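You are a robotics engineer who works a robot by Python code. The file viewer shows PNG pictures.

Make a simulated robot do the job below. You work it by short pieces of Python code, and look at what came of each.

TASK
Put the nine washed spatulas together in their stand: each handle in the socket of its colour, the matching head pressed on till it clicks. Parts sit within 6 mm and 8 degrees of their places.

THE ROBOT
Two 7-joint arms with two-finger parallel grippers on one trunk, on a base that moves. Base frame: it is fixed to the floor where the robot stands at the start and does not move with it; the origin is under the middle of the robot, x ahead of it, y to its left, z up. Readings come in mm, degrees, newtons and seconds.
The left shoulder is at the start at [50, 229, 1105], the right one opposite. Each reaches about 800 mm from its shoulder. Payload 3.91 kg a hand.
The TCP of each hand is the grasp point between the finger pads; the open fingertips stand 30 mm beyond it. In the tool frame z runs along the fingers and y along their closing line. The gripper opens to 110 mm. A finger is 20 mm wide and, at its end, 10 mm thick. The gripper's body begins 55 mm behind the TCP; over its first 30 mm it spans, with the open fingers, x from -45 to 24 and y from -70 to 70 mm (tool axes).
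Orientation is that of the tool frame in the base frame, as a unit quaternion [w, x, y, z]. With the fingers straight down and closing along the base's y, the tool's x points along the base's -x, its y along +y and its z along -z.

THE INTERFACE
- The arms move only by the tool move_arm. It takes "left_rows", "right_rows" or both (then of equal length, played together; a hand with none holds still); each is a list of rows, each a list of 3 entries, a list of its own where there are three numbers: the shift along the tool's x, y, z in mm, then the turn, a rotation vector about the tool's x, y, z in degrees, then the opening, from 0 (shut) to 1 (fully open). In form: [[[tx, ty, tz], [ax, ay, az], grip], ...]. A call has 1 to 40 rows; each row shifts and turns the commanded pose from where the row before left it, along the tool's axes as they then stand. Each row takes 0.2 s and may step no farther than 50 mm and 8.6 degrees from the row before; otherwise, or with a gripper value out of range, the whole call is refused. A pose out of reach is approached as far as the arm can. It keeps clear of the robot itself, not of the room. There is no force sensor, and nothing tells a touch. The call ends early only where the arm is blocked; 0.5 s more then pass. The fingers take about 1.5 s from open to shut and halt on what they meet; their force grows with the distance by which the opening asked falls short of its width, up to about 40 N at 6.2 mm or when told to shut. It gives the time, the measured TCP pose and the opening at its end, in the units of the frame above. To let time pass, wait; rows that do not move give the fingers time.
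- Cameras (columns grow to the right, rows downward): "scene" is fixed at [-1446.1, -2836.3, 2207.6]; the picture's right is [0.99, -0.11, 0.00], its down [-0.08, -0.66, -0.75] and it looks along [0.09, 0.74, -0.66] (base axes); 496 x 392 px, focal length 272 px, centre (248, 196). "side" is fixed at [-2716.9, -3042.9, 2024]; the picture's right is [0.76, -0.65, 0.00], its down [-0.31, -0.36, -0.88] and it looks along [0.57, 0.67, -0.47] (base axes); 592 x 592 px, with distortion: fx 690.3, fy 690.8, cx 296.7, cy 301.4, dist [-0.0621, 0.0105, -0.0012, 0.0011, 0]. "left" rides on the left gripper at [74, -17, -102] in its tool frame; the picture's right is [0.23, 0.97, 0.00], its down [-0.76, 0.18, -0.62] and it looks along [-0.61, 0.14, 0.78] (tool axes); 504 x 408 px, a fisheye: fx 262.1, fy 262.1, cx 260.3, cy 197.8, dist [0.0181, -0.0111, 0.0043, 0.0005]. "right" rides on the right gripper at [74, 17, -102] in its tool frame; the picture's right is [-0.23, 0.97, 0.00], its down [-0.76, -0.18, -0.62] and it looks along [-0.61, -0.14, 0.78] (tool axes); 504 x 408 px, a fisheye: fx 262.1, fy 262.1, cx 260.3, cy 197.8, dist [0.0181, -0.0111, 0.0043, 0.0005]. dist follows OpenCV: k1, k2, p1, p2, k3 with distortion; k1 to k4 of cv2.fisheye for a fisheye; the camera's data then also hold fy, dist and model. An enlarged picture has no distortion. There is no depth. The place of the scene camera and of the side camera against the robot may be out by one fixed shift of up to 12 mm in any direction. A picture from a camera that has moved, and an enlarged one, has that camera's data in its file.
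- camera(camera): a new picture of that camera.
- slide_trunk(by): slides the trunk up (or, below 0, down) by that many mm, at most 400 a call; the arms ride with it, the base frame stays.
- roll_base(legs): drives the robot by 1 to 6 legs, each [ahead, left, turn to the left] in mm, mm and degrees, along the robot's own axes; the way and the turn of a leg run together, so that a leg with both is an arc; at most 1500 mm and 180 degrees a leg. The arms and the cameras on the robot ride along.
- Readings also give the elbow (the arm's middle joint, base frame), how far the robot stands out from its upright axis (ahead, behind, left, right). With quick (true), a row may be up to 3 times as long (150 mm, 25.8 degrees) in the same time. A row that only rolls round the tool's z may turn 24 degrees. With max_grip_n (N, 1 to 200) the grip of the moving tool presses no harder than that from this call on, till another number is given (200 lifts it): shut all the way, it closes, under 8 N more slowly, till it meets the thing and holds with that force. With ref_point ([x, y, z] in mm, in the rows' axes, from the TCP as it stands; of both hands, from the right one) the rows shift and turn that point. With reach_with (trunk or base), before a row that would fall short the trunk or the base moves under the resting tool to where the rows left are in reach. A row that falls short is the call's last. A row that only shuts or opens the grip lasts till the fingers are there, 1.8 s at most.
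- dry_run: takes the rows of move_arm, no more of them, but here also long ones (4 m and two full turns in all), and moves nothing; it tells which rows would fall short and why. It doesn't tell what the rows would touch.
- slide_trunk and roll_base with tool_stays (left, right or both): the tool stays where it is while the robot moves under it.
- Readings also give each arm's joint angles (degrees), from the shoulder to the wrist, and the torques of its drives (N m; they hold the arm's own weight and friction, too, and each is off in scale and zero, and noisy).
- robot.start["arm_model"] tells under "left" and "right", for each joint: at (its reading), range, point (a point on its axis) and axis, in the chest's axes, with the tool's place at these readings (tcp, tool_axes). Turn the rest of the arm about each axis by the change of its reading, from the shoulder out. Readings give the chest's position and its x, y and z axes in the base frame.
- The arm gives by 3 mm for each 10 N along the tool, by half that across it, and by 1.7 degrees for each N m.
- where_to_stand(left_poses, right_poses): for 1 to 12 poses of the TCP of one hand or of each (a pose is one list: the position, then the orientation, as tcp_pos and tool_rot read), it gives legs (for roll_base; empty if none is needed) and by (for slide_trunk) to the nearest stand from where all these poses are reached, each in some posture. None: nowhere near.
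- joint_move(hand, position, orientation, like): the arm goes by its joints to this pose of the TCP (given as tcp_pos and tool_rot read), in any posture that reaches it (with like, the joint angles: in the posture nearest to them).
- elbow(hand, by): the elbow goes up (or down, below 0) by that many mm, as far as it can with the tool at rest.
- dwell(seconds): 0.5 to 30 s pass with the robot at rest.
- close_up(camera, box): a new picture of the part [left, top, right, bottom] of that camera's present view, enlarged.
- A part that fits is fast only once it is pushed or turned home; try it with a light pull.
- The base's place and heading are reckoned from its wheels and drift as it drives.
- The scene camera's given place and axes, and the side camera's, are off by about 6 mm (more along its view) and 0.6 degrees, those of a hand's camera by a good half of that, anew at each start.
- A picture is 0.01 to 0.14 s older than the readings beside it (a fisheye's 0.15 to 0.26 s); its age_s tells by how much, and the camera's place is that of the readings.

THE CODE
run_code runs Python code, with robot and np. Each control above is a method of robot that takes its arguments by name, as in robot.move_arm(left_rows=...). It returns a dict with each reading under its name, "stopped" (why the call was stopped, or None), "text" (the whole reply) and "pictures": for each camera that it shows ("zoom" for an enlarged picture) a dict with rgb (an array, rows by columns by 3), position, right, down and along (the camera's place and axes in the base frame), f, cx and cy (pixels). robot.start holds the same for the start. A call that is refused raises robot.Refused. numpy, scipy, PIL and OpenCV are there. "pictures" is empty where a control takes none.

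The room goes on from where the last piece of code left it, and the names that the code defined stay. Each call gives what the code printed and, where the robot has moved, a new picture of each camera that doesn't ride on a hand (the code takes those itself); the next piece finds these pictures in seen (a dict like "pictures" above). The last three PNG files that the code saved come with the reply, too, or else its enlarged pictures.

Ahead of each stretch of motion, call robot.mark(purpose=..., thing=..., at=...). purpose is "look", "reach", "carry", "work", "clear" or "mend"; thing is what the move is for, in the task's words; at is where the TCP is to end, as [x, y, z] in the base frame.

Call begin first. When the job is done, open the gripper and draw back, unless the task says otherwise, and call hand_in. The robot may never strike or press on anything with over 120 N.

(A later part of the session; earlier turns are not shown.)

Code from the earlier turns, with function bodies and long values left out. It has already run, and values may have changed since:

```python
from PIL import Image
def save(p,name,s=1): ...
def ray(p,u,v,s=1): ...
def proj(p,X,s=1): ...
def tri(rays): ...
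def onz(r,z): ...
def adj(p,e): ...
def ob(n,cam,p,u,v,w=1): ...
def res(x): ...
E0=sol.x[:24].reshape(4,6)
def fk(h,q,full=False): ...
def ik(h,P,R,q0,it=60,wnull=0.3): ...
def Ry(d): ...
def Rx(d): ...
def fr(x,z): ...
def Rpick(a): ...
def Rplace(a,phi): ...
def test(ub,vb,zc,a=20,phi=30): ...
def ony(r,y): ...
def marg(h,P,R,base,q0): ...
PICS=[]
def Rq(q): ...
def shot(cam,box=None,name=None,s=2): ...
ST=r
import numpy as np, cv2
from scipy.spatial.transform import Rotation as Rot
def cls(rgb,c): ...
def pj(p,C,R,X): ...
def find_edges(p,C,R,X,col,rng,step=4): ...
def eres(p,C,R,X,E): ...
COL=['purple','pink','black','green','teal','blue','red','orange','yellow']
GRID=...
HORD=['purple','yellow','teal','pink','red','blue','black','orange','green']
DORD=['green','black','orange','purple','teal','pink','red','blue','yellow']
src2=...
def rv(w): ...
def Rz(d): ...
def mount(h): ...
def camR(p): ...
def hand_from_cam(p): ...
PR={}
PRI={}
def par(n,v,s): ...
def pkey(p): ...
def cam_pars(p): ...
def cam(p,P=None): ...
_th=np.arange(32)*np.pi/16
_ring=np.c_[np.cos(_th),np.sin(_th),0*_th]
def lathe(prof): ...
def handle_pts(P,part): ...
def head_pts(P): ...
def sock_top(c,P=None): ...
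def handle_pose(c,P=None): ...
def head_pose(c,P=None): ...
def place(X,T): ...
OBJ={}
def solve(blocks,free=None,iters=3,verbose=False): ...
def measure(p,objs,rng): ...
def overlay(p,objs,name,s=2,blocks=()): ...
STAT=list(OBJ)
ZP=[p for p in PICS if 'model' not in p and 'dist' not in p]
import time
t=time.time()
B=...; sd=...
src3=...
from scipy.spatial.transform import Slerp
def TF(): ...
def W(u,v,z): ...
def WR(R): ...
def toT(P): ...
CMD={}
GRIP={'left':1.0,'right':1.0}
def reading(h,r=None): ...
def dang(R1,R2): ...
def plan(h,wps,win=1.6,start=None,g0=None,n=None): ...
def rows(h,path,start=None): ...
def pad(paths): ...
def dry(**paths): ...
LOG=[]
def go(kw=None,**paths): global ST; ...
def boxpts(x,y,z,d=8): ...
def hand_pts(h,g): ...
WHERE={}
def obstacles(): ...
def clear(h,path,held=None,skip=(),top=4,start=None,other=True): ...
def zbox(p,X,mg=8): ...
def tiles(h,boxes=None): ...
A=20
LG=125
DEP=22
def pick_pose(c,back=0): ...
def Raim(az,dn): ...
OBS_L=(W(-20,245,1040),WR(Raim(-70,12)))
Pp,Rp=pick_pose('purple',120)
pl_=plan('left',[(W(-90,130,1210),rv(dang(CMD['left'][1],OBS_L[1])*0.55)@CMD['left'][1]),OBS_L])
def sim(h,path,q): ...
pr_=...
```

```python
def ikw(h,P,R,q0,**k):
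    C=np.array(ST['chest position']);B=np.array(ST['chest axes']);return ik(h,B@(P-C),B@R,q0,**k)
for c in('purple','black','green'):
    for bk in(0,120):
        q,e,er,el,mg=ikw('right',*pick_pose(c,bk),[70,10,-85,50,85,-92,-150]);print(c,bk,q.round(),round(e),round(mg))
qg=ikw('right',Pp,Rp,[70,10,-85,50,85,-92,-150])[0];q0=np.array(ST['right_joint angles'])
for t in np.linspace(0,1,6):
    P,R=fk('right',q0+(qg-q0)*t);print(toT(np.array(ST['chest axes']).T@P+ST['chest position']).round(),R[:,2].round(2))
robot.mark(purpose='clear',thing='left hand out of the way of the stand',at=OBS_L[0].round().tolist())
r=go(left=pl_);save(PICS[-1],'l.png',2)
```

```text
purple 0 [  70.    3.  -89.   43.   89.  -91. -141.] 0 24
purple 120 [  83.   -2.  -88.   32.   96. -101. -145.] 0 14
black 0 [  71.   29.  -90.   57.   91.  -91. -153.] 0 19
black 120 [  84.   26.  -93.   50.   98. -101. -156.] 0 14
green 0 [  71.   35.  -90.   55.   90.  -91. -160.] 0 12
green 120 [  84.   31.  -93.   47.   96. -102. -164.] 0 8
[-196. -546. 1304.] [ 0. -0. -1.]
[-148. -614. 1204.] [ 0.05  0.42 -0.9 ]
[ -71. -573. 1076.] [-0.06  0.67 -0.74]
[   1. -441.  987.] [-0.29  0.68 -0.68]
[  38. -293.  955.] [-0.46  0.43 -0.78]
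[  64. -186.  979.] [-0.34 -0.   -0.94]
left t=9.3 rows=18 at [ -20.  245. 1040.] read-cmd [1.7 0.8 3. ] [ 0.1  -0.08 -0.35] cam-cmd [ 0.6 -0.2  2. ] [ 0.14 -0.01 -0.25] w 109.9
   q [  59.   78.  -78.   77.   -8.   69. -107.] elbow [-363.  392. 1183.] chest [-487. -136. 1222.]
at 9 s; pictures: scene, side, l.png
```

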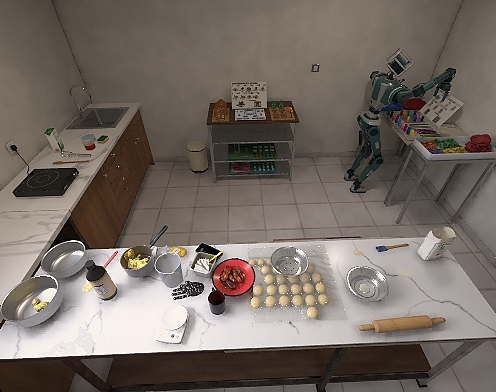

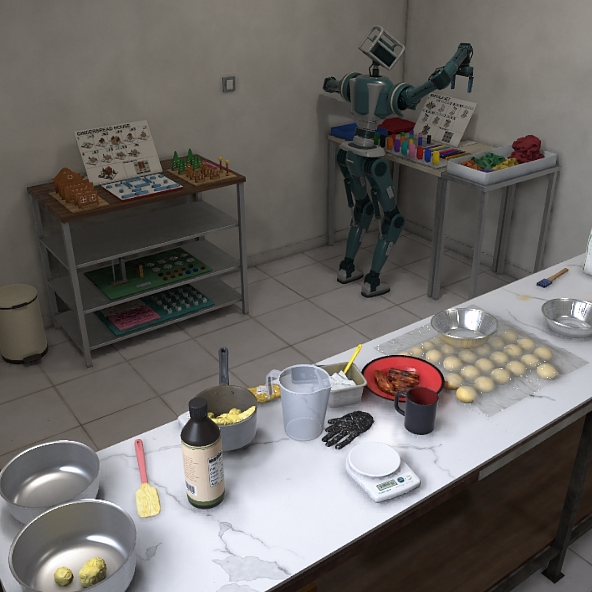

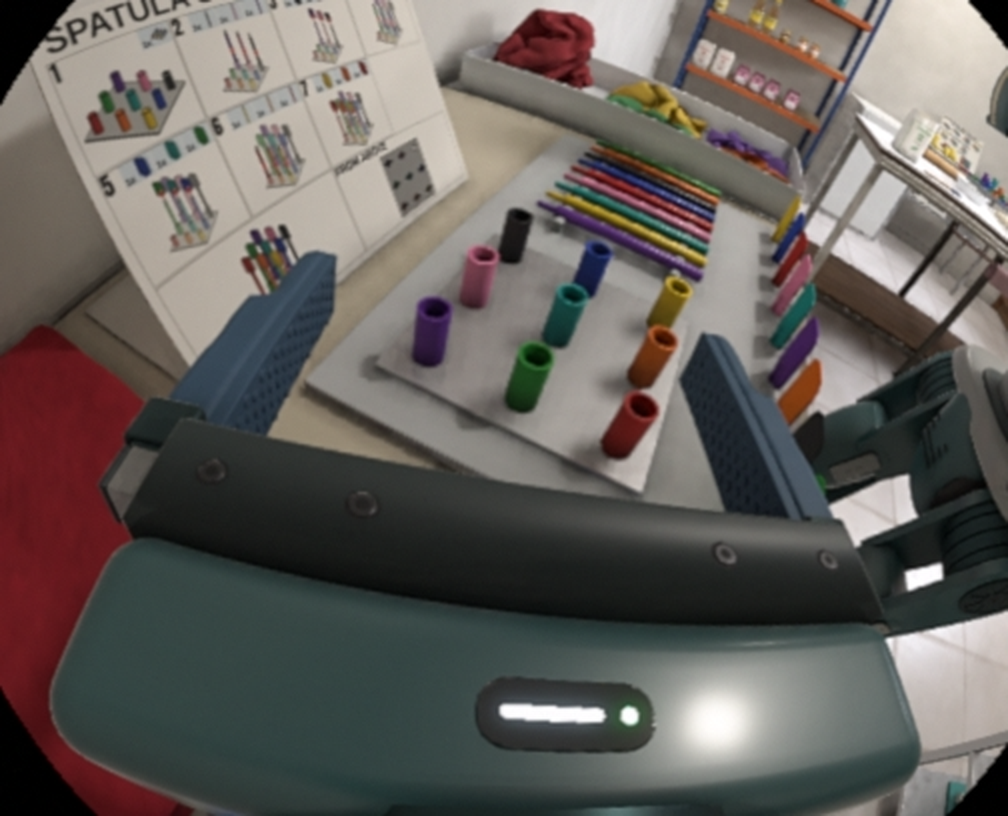

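```python
ZP+=[shot('left',b) for b in([195,95,295,195],[245,110,345,240],[260,60,370,150],[370,90,430,230])]
shot('left',[20,0,220,130],'b.png')
Pk,Rk=pick_pose('purple');Ph=Pk+np.array([0,0,150])
def quat(R): q=Rot.from_matrix(R).as_quat();return [float(x) for x in(q[3],q[0],q[1],q[2])]
qg=ikw('right',Ph,Rk,[70,10,-85,50,85,-92,-150])[0];print(qg.round())
robot.mark(purpose='reach',thing='purple handle',at=Ph.round().tolist())
r=robot.joint_move(hand='right',position=Ph.tolist(),orientation=quat(Rk),like=qg.round(1).tolist());ST=r
print(r['text']);CMD['right']=(Ph,Rk)
p=shot('right',name='r.png');Pc,Rc=hand_from_cam(p);P,R=reading('right');print(P-Ph,dang(Rk,R),Pc-Ph,dang(Rk,Rc))
p=shot('left');print(hand_from_cam(p)[0]-CMD['left'][0],dang(CMD['left'][1],hand_from_cam(p)[1]))
```

```text
[  88.    9.  -93.   57.  105. -100. -132.]
time: 13.8
left_tcp_pos: [742.7, 67.1, 1042.9]
left_tool_rot: [0.384, 0.615, -0.475, 0.498]
left_gripper_width: 109.9
left_joint angles: [58.1, 77.9, -77.9, 76.6, -7.5, 69.0, -107.3]
left_joint torques: [7.9, 5.65, 5.74, 0.35, 0.81, 0.3, 0.04]
left_elbow: [413.0, 244.8, 1188.3]
right_tcp_pos: [746.2, -366.7, 1016.5]
right_tool_rot: [-0.009, 0.984, -0.044, -0.174]
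right_gripper_width: 110.2
right_joint angles: [85.6, 9.1, -88.5, 56.7, 101.0, -101.7, -131.2]
right_joint torques: [19.8, -0.28, 3.95, 0.27, 0.19, -0.26, -0.03]
right_elbow: [576.6, -562.3, 1208.9]
trunk travel left (down, up): [-445.0, 58.0]
robot x, y, heading: [246.7, -270.6, -5.1]
stands out: [644.0, 295.0, 604.0, 321.0]
chest position: [241.5, -272.2, 1228.1]
chest axes: [[0.9959, -0.09, -0.0002], [0.09, 0.9959, -0.0001], [0.0002, 0.0001, 1.0]]
[0.54 0.21 0.46] [ 0.14  0.05 -0.09] [-0.29 -0.6   0.01] [0.06 0.03 0.07]
[ 0.32 -0.41  1.88] [ 0.12  0.06 -0.22]
at 14 s; pictures: scene, side, b.png, r.png
```

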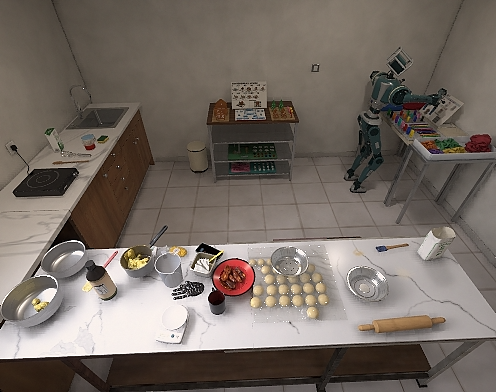

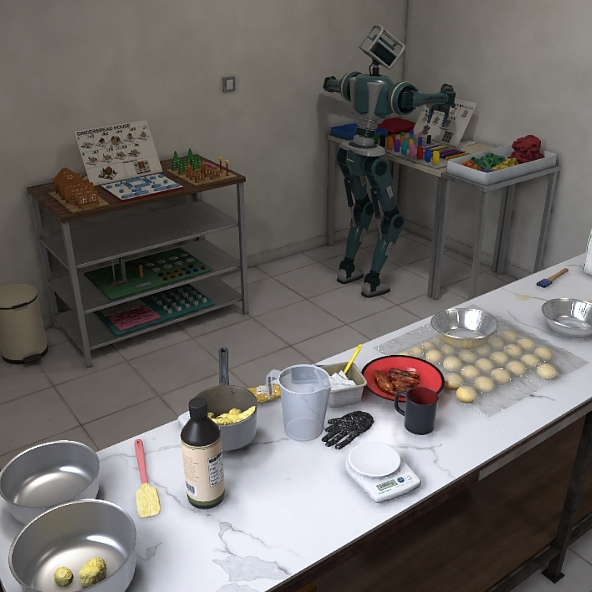

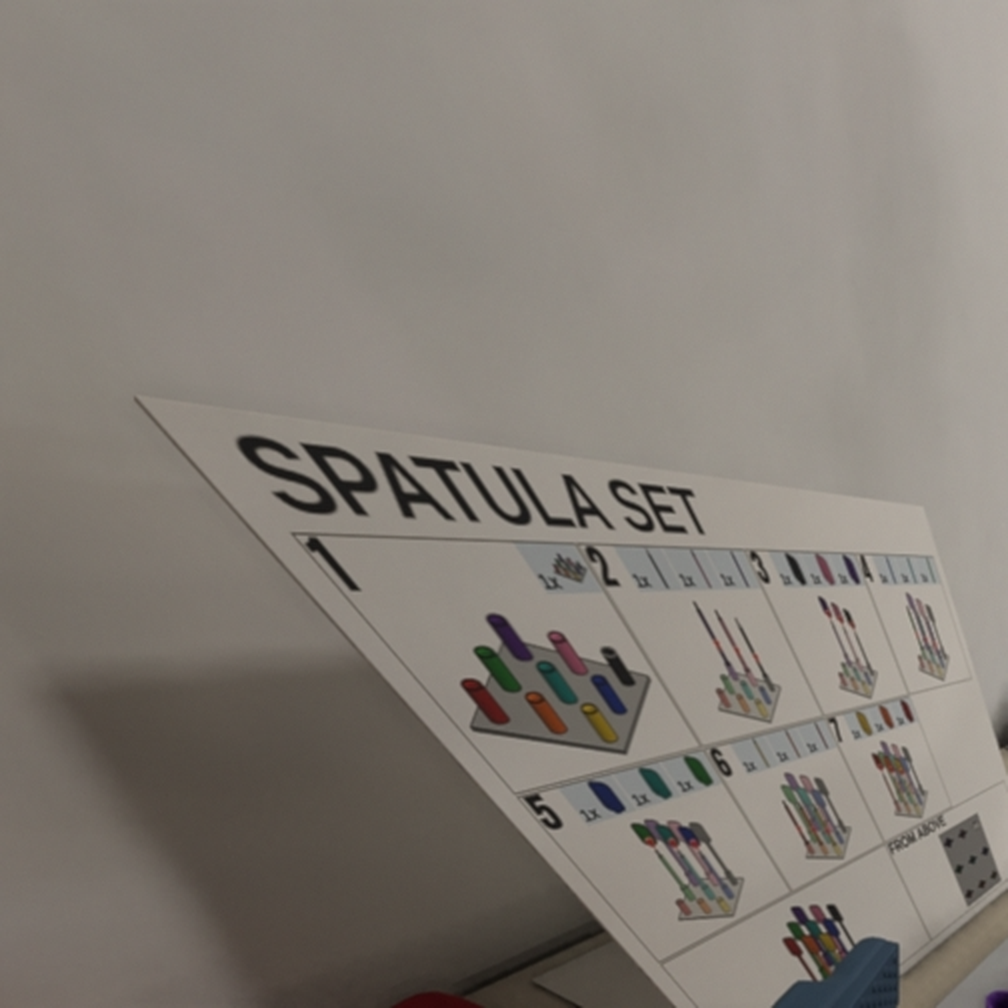

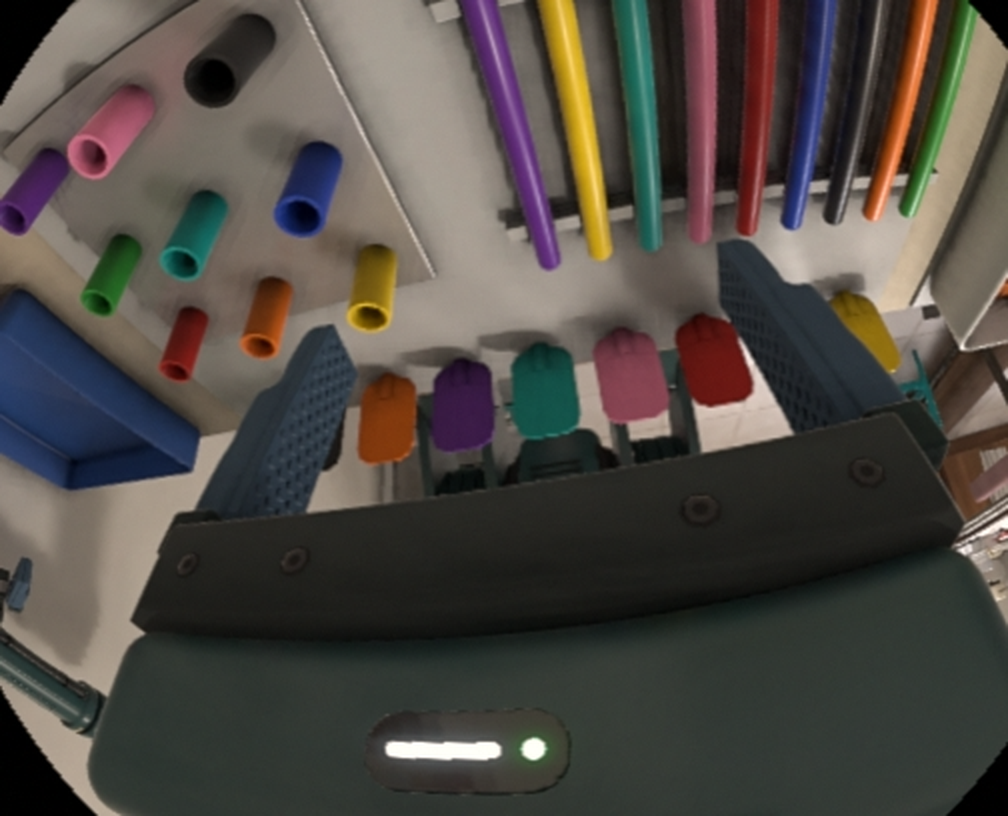

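```python
ZP+=[shot('right',b) for b in([85,0,205,125],[35,35,125,165],[70,110,205,195],[225,10,360,140],[340,10,490,130],[175,150,380,240])]
ZP+=[shot('left',b) for b in([195,95,295,195],[245,110,345,240])]
def refit(pics,objs,rngs=(4,2.5,1.5,1.2),keep=[],free=None):
    for rng in rngs:
        Bn=sum([measure(p,objs,rng) for p in pics],[]);sd=solve(keep+Bn,free=free,verbose=rng==rngs[-1])
    return Bn,sd
Bn,sd=refit(ZP[20:],STAT,keep=B)
B,sd=refit(ZP,STAT,(1.2,1.0))
def report(sd):
    for n in PR:
        if not n.startswith(('hoff','doff')) and n in sd: print(n,PR[n],sd.get(n))
report(sd)
ims=[overlay(p,STAT,None,1,B) for p in ZP[20:32]]
Image.fromarray(np.vstack([np.hstack(ims[i:i+3]) for i in(0,3)])).save('a.png');Image.fromarray(np.vstack([np.hstack(ims[i:i+3]) for i in(6,9)])).save('b.png')
```

```text
n 19258 median |r| mm 0.159 p90 0.58
n 19218 median |r| mm 0.158 p90 0.58
cal_left [ 1.13  0.02 -4.3   0.02 -0.16 -0.27] [0.37 0.39 0.82 0.05 0.05 0.06]
cal_right [-0.4   1.39  3.94 -0.11 -0.4  -0.01] [0.42 0.56 0.61 0.06 0.06 0.06]
cal_side [-7.48  5.31  4.96  0.2   0.21  0.33] [2.94 1.31 4.91 0.01 0.04 0.02]
cal_scene [-5.62  5.94 -1.45  0.72  0.18  0.9 ] [2.55 2.   3.93 0.02 0.04 0.04]
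stand [ 738.74 -181.03  887.57   -5.11   80.03   80.05] [0.29 0.43 0.49 0.04 0.09 0.09]
sdim [12.84 50.42] [0.02 0.06]
rack [ 601.32 -484.08  846.81   -5.1    32.03] [0.35 0.29 0.49 0.05 0.05]
hdim [  7.36 179.73 204.26   3.8    2.06] [0.01 0.21 0.23 0.01 0.05]
row [ 510.06 -321.36  830.51   -5.11   66.02] [0.39 0.35 0.49 0.09 0.12]
ddim [24.88 80.19 13.26 64.33 21.81 75.23 21.18  7.69 14.66 12.    3.    6.72 26.61] [0.04 0.11 0.18 0.32 0.1  0.17 0.2  0.19 0.23 3.   2.   0.02 3.05]
pose_left_3.2 [ 0.2   0.03  0.7   0.    0.04 -0.06] [0.35 0.38 0.31 0.05 0.06 0.05]
pose_right_3.2 [ 0.14  0.36  0.34 -0.02  0.03 -0.05] [0.35 0.35 0.34 0.06 0.06 0.06]
pose_left_5.3 [-0.12 -0.04 -0.53 -0.1  -0.02  0.02] [0.35 0.38 0.28 0.05 0.06 0.05]
pose_right_5.3 [-0.29  0.   -0.51  0.12  0.07 -0.03] [0.35 0.36 0.36 0.06 0.06 0.06]
pose_left_9.3 [ 0.13  0.1   0.13  0.05  0.02 -0.  ] [0.34 0.35 0.3  0.05 0.06 0.05]
pose_right_13.8 [ 0.14 -0.3   0.33 -0.11 -0.14  0.08] [0.47 0.41 0.43 0.06 0.06 0.06]
pose_left_13.8 [-0.17 -0.09 -0.47  0.05 -0.06  0.01] [0.34 0.35 0.3  0.05 0.06 0.05]
at 14 s; pictures: a.png, b.png
```

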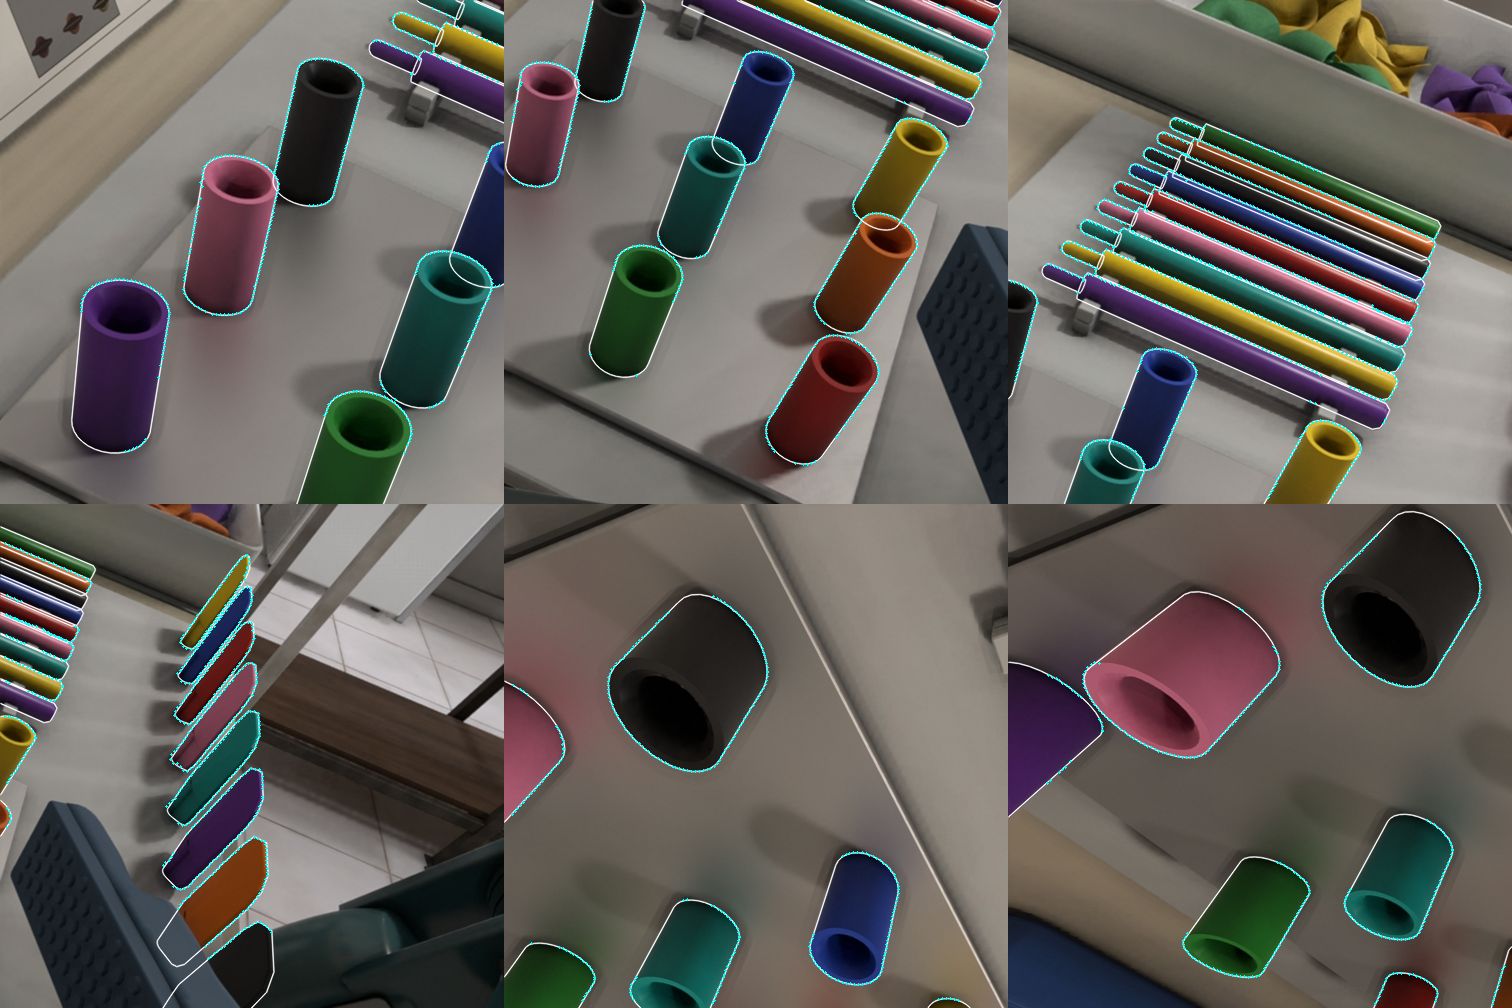

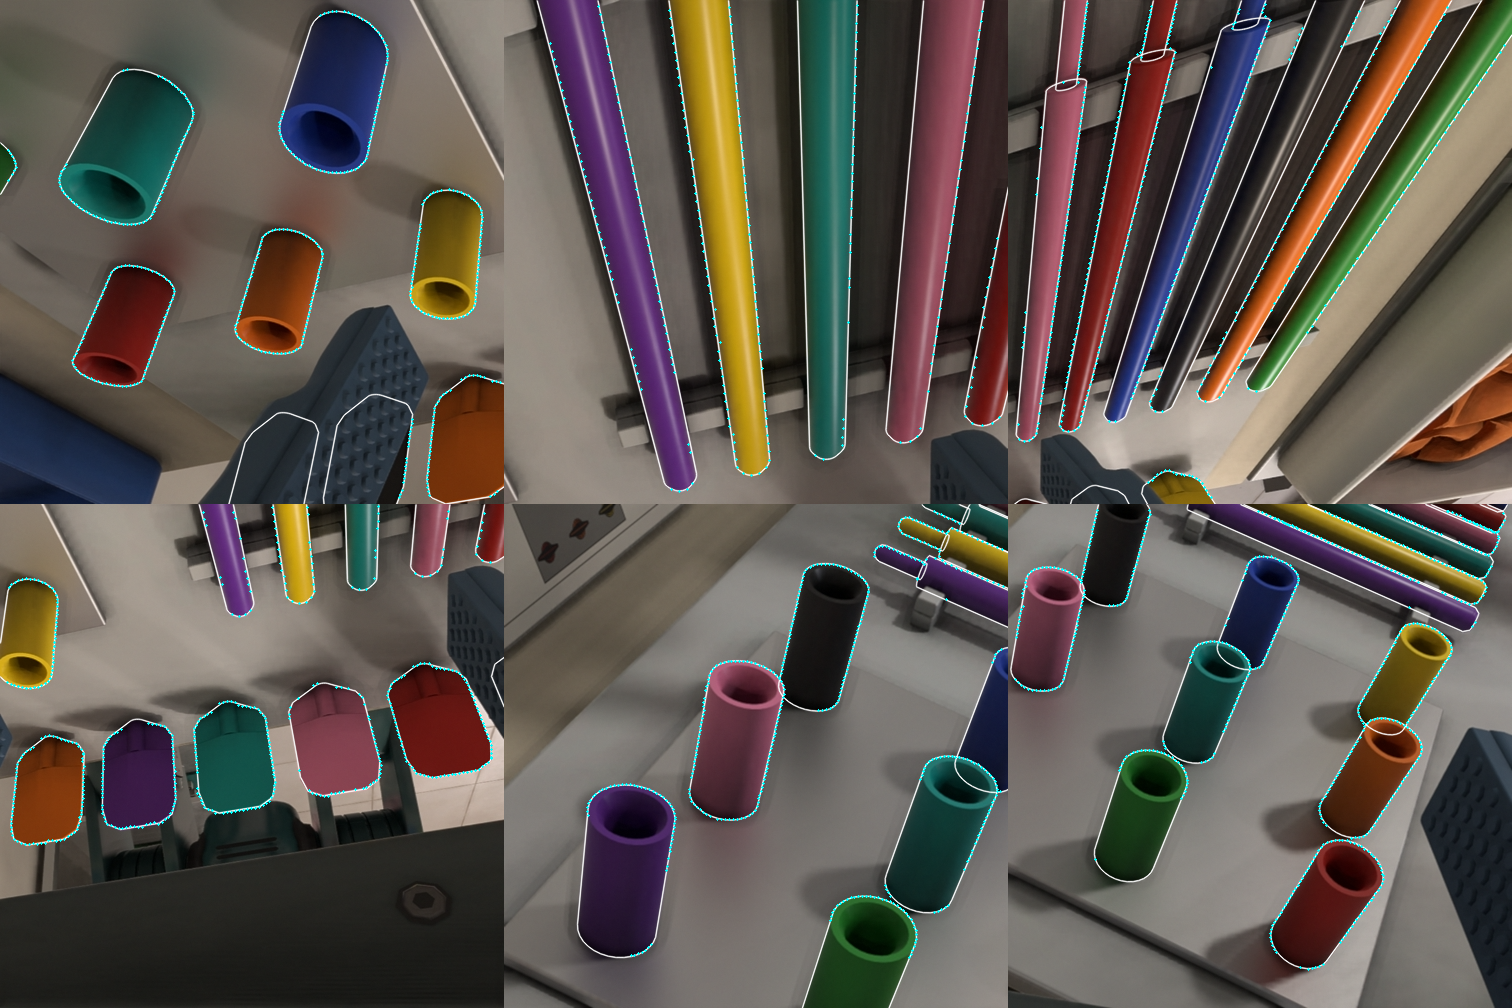

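```python
DEP=21.5;GO=23/110
Pk,Rk=pick_pose('purple')
path=plan('right',[(Pk+[0,0,55],Rk,GO,42),(Pk+[0,0,28],Rk,GO,14)])
clear('right',path)
robot.mark(purpose='reach',thing='purple handle',at=Pk.round().tolist())
r=go(right=path);save(PICS[-1],'r.png',2)
new=[shot('right',b) for b in([200,20,400,220],[225,150,375,250],[330,0,500,170])]
Bn,sd=refit(new,STAT,(2.5,1.5,1.2),keep=B);report(sd)
overlay(new[0],STAT,'a.png',2,Bn)
def drawfing(p,h,name,s=2):
    im=overlay(p,[],None,s);C,R=cam(p);P0,R0=hand_from_cam(p);w=p['st'][h+'_gripper_width']/2
    for sg in(1,-1):
        X=np.array([[10,w,-20],[10,w,30],[-10,w,30],[-10,w,-20],[-10,w,30],[-10,w+10,30],[10,w+10,30],[10,w,30],[10,w+10,30],[10,w+10,5]])*[1,sg,1]
        uv,z=pj(p,C,R,X@R0.T+P0);cv2.polylines(im,[(((uv+.5)*s-.5)*16).astype(np.int32)],False,(255,255,0),1,cv2.LINE_AA,4)
    Image.fromarray(im).save(name)
drawfing(new[0],'right','b.png')
```

```text
right clearance: fing-h_yellow 10@10, fing-h_purple 10@10, fing-tray 33@10, fing-h_teal 36@10 of 10
right t=16.1 rows=10 at [  22.5 -186.   895. ] read-cmd [-0.9 -0.5  1.2] [0.16 0.05 0.07] cam-cmd [-1.7 -0.3 -0.9] [0.16 0.17 0.09] w 23.1
   q [  75.    6.  -94.   48.   96.  -91. -138.] elbow [-135. -374. 1145.] chest [-486. -136. 1224.]
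n 20088 median |r| mm 0.156 p90 0.57
cal_left [ 1.27  0.37 -5.19  0.02 -0.15 -0.29] [0.36 0.38 0.76 0.05 0.05 0.06]
cal_right [-0.54  2.11  2.99 -0.08 -0.37 -0.01] [0.36 0.51 0.51 0.05 0.06 0.06]
cal_side [-6.68  6.55 -0.45  0.21  0.19  0.32] [2.85 1.2  4.43 0.01 0.04 0.02]
cal_scene [-6.65  7.25 -5.45  0.72  0.16  0.88] [2.41 1.93 3.63 0.02 0.04 0.04]
stand [ 738.68 -180.5   887.83   -5.09   80.13   80.15] [0.26 0.4  0.47 0.04 0.08 0.08]
sdim [12.85 50.48] [0.01 0.06]
rack [ 601.24 -484.    847.02   -5.08   32.07] [0.33 0.25 0.47 0.05 0.05]
hdim [  7.36 179.88 204.48   3.84   2.05] [0.01 0.19 0.21 0.01 0.05]
row [ 509.78 -321.12  830.69   -5.08   66.11] [0.36 0.33 0.47 0.09 0.11]
ddim [24.91 80.29 13.28 64.4  21.84 75.33 21.19  7.69 14.67 12.    3.    6.73 26.87] [0.04 0.1  0.18 0.32 0.1  0.16 0.2  0.19 0.23 3.   2.   0.02 3.06]
pose_left_3.2 [ 0.29 -0.04  0.89  0.    0.06 -0.06] [0.35 0.38 0.3  0.05 0.06 0.05]
pose_right_3.2 [-0.01  0.05  0.59 -0.04  0.02 -0.08] [0.35 0.34 0.34 0.05 0.05 0.05]
pose_left_5.3 [-0.05 -0.03 -0.45 -0.1  -0.    0.02] [0.35 0.38 0.28 0.05 0.06 0.05]
pose_right_5.3 [-0.43 -0.19 -0.36  0.09  0.05 -0.05] [0.35 0.36 0.36 0.05 0.05 0.05]
pose_left_9.3 [ 0.05  0.14 -0.02  0.05  0.   -0.  ] [0.34 0.35 0.29 0.05 0.06 0.05]
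pose_right_13.8 [-0.04 -0.61  0.95 -0.13 -0.15  0.06] [0.34 0.31 0.32 0.05 0.05 0.05]
pose_left_13.8 [-0.24 -0.06 -0.62  0.05 -0.08  0.01] [0.34 0.35 0.3  0.05 0.06 0.05]
pose_right_16.1 [ 0.45  0.84 -1.06  0.07  0.04  0.07] [0.34 0.34 0.34 0.06 0.05 0.05]
at 16 s; pictures: scene, side, r.png, a.png, b.png
```

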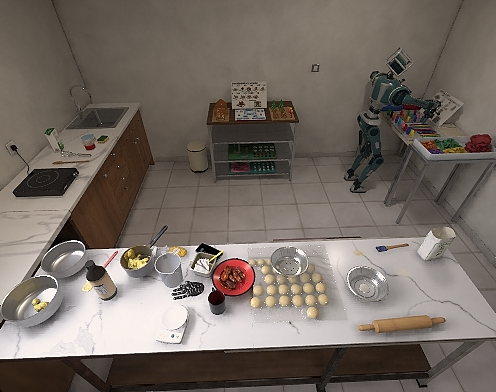

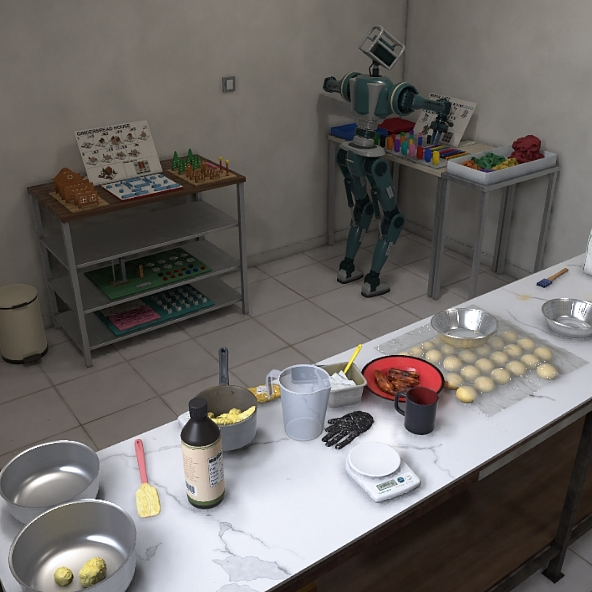

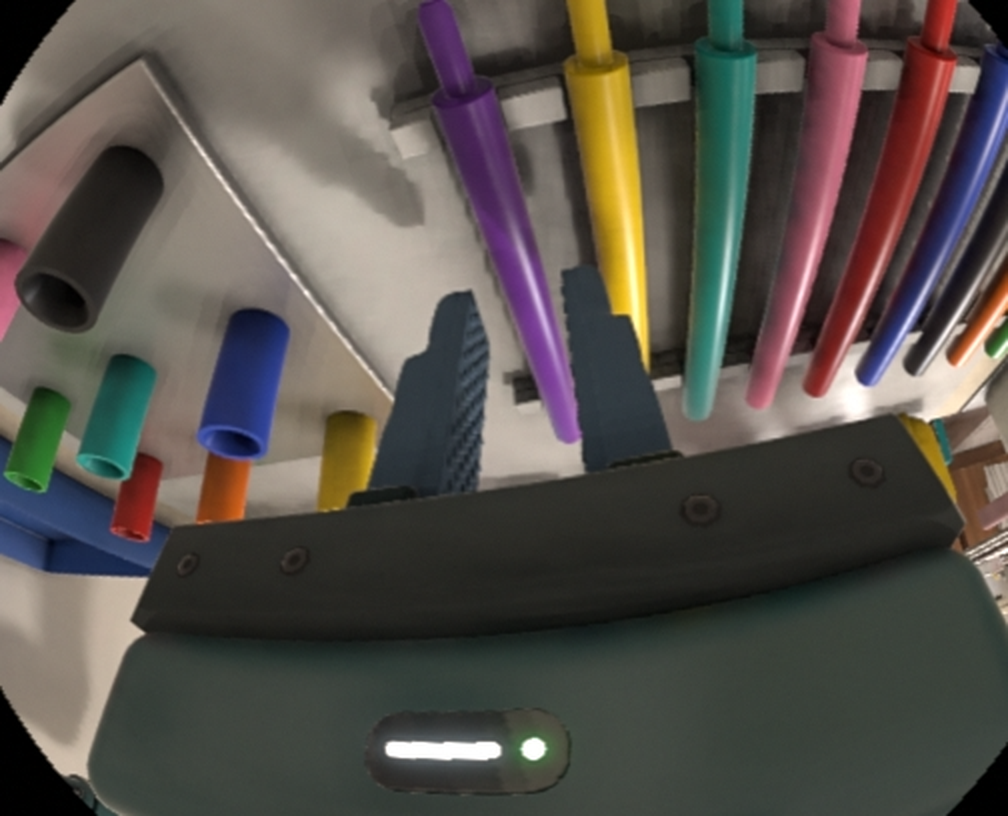

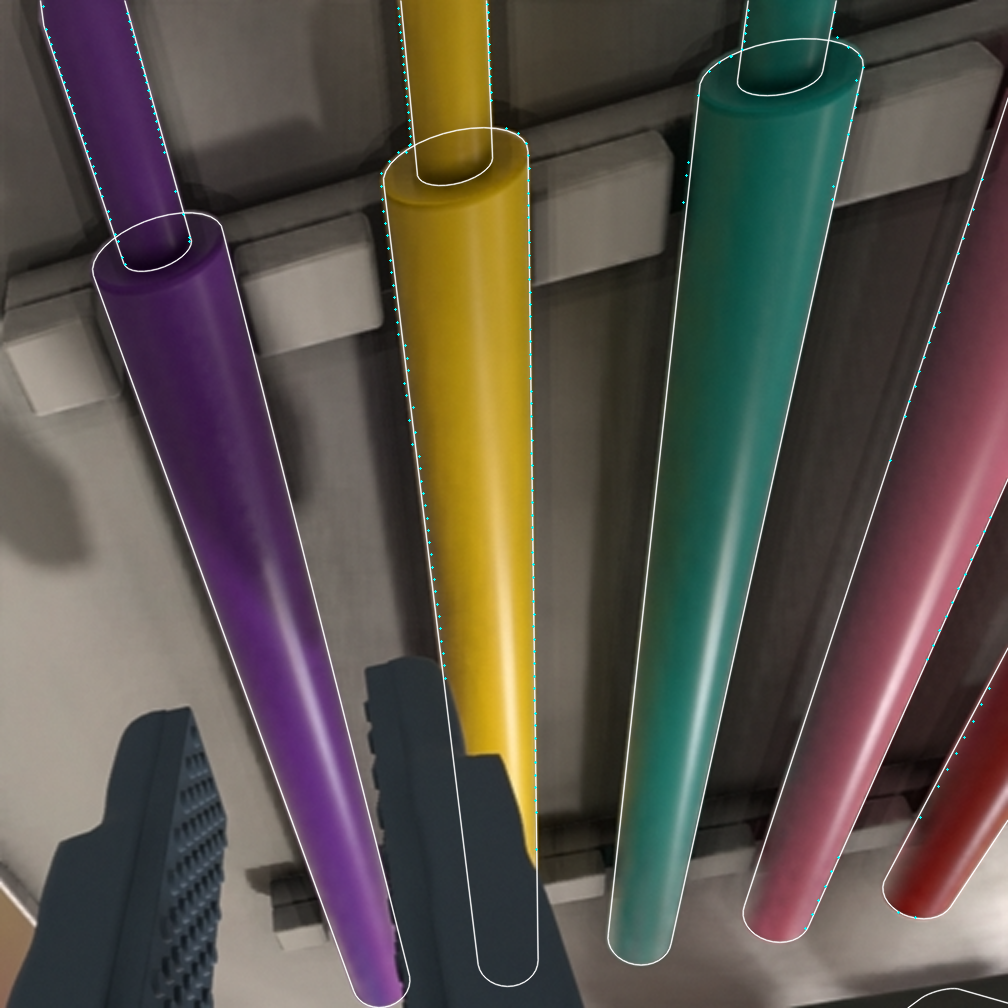

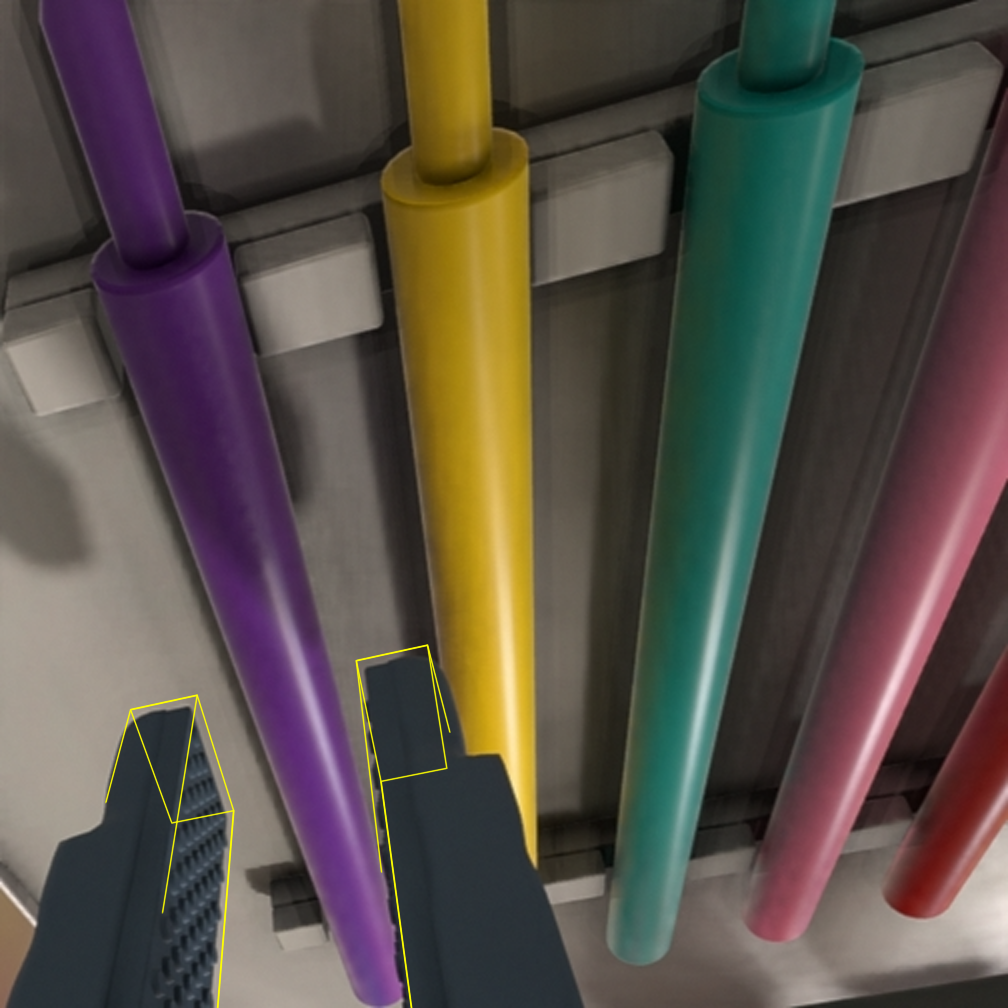

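```python
def hand_true(p):
    if p['cam'] not in('left','right'): return None
    cam_pars(p);e=PR[pkey(p)];R0=camR(p);C=np.array(p['position'])+R0@e[:3];R=R0@rv(e[3:])
    t,Rm=mount(p['cam']);R=R@Rm.T;return C-R@t,R
def cray(p,u,v,s=2):
    C,R=cam(p);u=(u+.5)/s-.5;v=(v+.5)/s-.5;d=R@np.array([(u-p['cx'])/p['f'],(v-p['cy'])/p['f'],1]);return C,d/np.linalg.norm(d)
def intool(p,u,v,x,s=2):
    o,d=cray(p,u,v,s);P0,R0=hand_true(p);o=R0.T@(o-P0);d=R0.T@d;return o+d*(x-o[0])/d[0]
p=new[0]
for uv in[(190,708),(140,714),(120,745),(101,828),(60,845),(30,950),(367,668),(425,658),(448,690),(466,755),(503,755),(540,870),(580,1000)]: print(uv,intool(p,*uv,10),intool(p,*uv,9))
P,R=hand_true(p);print((P-CMD['right'][0])@TF()[1],dang(CMD['right'][1],R))
shot('left',[270,70,340,140],'a.png');shot('side',[410,120,460,170],'b.png');
```

```text
(190, 708) [ 10.   -12.84  27.43] [  9.   -13.31  29.55]
(140, 714) [ 10.   -20.37  28.93] [  9.   -20.96  31.07]
(120, 745) [ 10.   -22.21  20.74] [  9.   -22.84  22.74]
(101, 828) [ 10.   -21.76   0.32] [  9.   -22.38   1.99]
(60, 845) [ 10.   -26.62  -1.68] [  9.   -27.32  -0.05]
(30, 950) [ 10.   -26.27 -21.01] [  9.   -26.96 -19.69]
(367, 668) [10.   12.34 28.07] [ 9.   12.28 30.19]
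(425, 658) [10.   20.24 27.33] [ 9.   20.31 29.44]
(448, 690) [10.   22.09 16.88] [ 9.   22.19 18.83]
(466, 755) [10.   22.15  0.42] [ 9.   22.25  2.09]
(503, 755) [10.   26.09 -1.14] [ 9.   26.26  0.5 ]
(540, 870) [ 10.    26.04 -23.  ] [  9.    26.21 -21.72]
(580, 1000) [ 10.    25.87 -40.9 ] [  9.    26.03 -39.91]
[-1.3  -0.89  0.33] [0.07 0.13 0.09]
at 16 s; pictures: a.png, b.png
```

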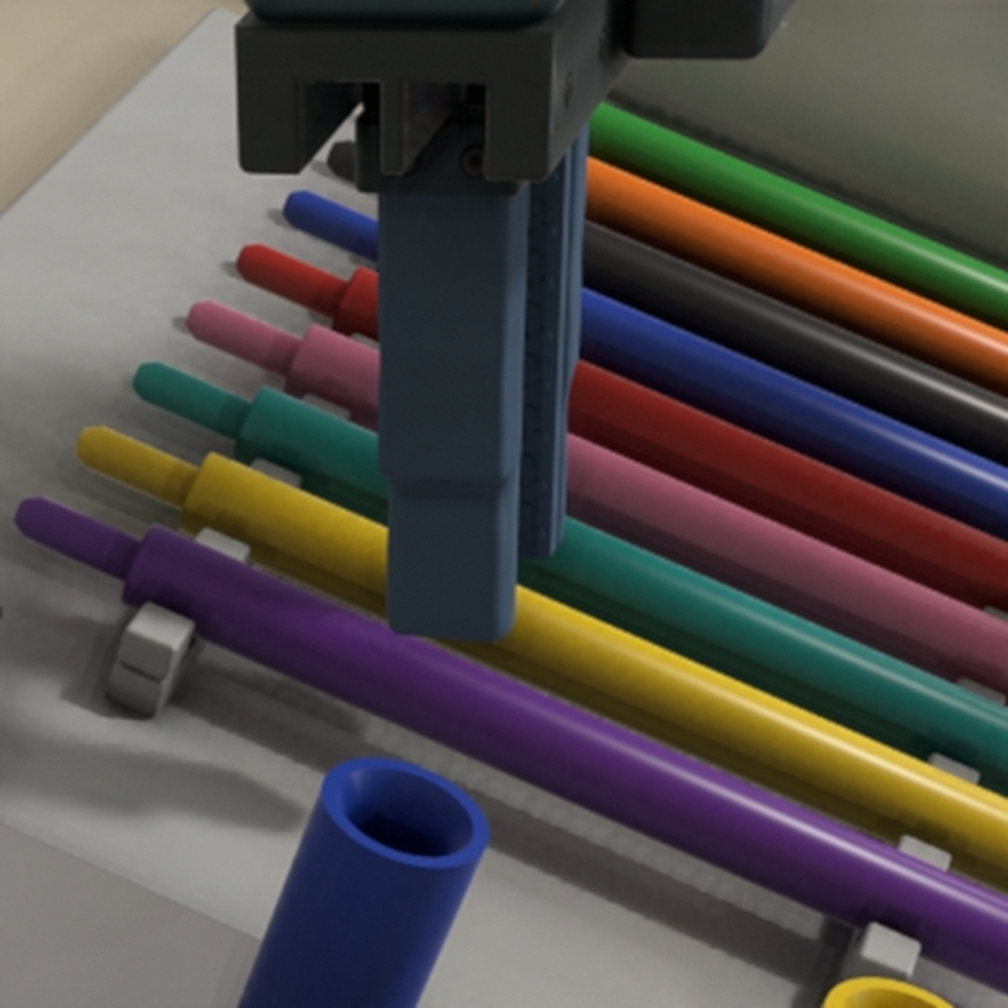

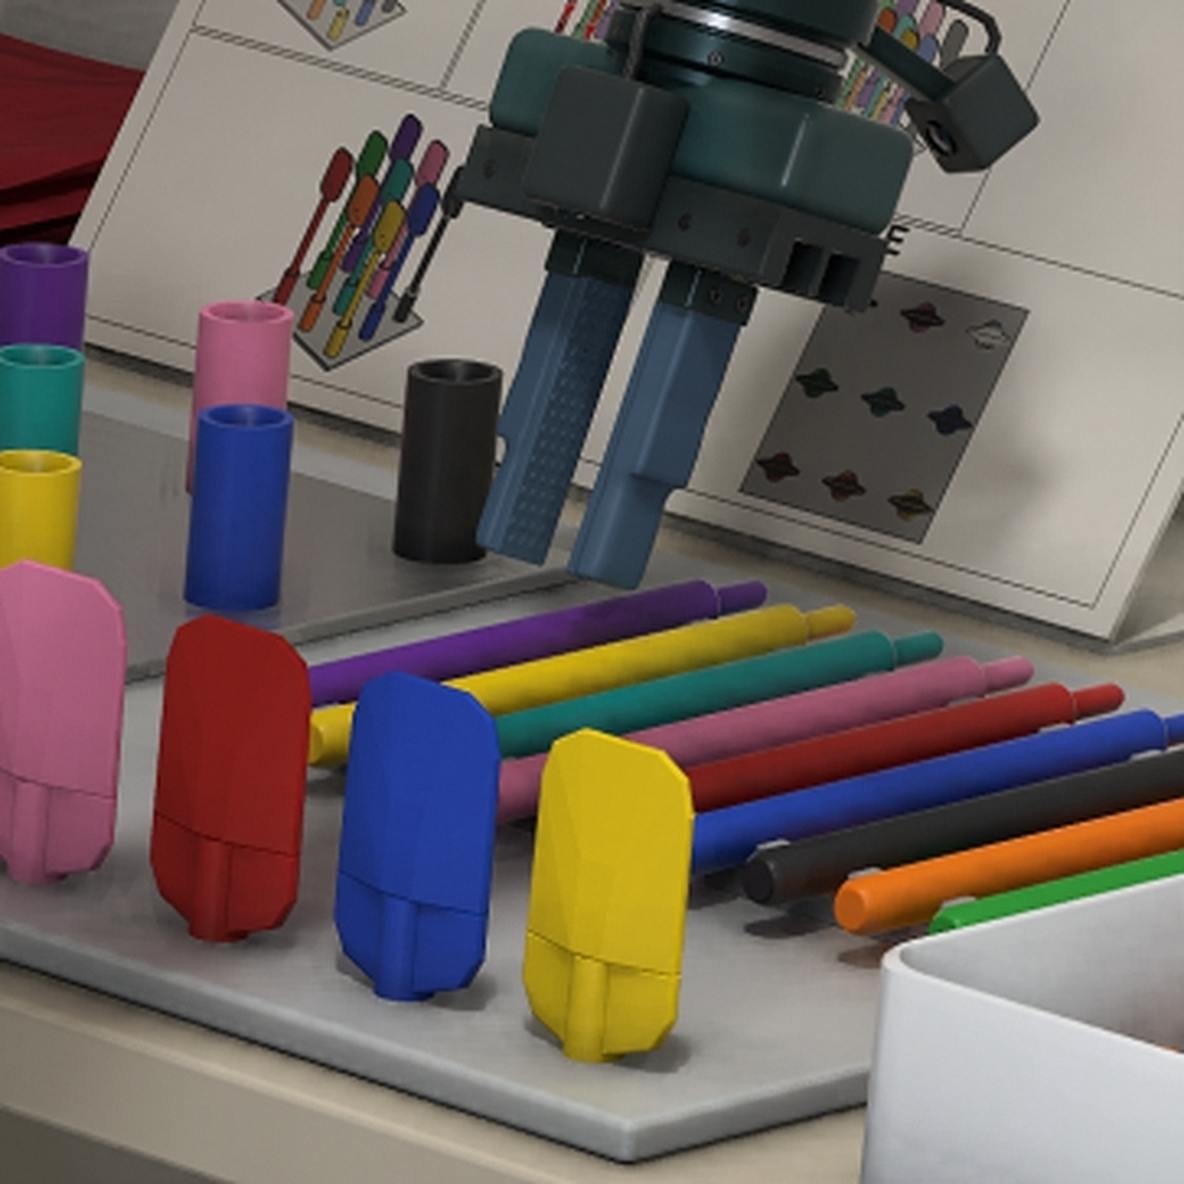

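```python
CMD['right']=(CMD['right'][0]+TF()[1]@np.array([-0.9,-0.7,0]),CMD['right'][1])
def hand_pts(h,g):
    w=g*55;sg=-1 if h=='left' else 1;f=[]
    for s in(1,-1): f+=[boxpts((-10,10),(w,w+10),(0,30),5)*[1,s,1],boxpts((-10,10),(w,w+15),(-55,0),6)*[1,s,1]]
    return dict(fing=np.vstack(f),body=np.vstack([boxpts((-45,24),(-72,72),(-85,-55)),boxpts((-45,45),(-70,70),(-135,-85),10),boxpts((24,100),(sg*17-25,sg*17+25),(-135,-82),10),lathe([(52,z) for z in range(-240,-130,12)])]))
ax=np.array([np.cos(np.radians(A)),0,-np.sin(np.radians(A))])
BUTT=np.array([0,0,DEP])-ax*LG
RHT=np.array([np.cross([0,1,0],ax),[0,1,0],ax]).T
HELD_H=place(lathe([(7.5,z) for z in range(0,181,10)]+[(4,192),(4,204)])[::4],(BUTT,RHT))
PHI=25
def ins_pose(c,hh,phi=None,butt=None):
    R=WR(Rplace(A,PHI if phi is None else phi));return sock_top(c)+[0,0,hh]-R@(BUTT if butt is None else butt),R
def mixR(R1,R2,t): return rv(dang(R1,R2)*t)@R1
def carry_wps(c,phi=None,hh=12):
    Pk,Rk=pick_pose(c);Pi,Ri=ins_pose(c,hh,phi);a=toT(Pk);b=toT(Pi)
    mid=W(min(a[0],b[0]-45)*0.6+a[0]*0.4,min(a[1]*0.6+b[1]*0.4,-150),1010)
    return [(Pk+[0,0,35],Rk,0,24),(mid,mixR(Rk,Ri,0.6),0),(Pi+[0,0,16]+TF()[1]@[-25,-15,0],Ri,0),(Pi,Ri,0,18)]
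Pk,Rk=pick_pose('purple')
down=plan('right',[(Pk,Rk,GO,14)],win=1.2)
car=plan('right',carry_wps('purple'),start=(Pk,Rk),g0=0)
clear('right',car,HELD_H,skip=['h_purple'],start=(Pk,Rk),top=6)
dry(right=down+car+[ins_pose('purple',-25)+(0,),ins_pose('purple',-55)+(0,)]);sim('right',down+car,ST['right_joint angles'])
robot.mark(purpose='reach',thing='purple handle',at=Pk.round().tolist())
r=go(right=down+[(Pk,Rk,0)]);save(PICS[-1],'r.png',2)
```

```text
right clearance: held-sock_blue 2@11, fing-h_yellow 7@1, fing-tray 7@1, held-tray 11@1, held-sock_purple 12@17, held-sock_teal 13@13 of 17
every row is in reach
3 [  72.    4.  -92.   44.   93.  -90. -140.] 0 0 [-140. -366. 1130.] 25
6 [  74.    6.  -90.   49.   92.  -92. -137.] 0 0 [-138. -377. 1139.] 23
9 [  80.   17.  -91.   78.   82.  -80. -124.] 0 0 [-139. -437. 1169.] 35
12 [  84.   24.  -93.   99.   63.  -71. -111.] 0 0 [-147. -473. 1190.] 44
15 [ 83.  16. -95. 103.  37. -68. -99.] 0 0 [-135. -430. 1184.] 39
18 [ 78.  -3. -97.  87.  10. -66. -92.] 0 0 [-135. -330. 1157.] 20
21 [ 73.  -9. -95.  75.   4. -60. -94.] 0 0 [-146. -298. 1136.] 14
right t=17.7 rows=5 at [  22.4 -186.2  867.2] read-cmd [ 1.6  1.2 -0.3] [0.16 0.05 0.04] cam-cmd [0.4 1.1 0.4] [ 0.16  0.19 -0.01] w 13.7
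   q [  73.    3.  -94.   42.   95.  -90. -141.] elbow [-142. -361. 1130.] chest [-486. -136. 1224.]
at 18 s; pictures: scene, side, r.png
```

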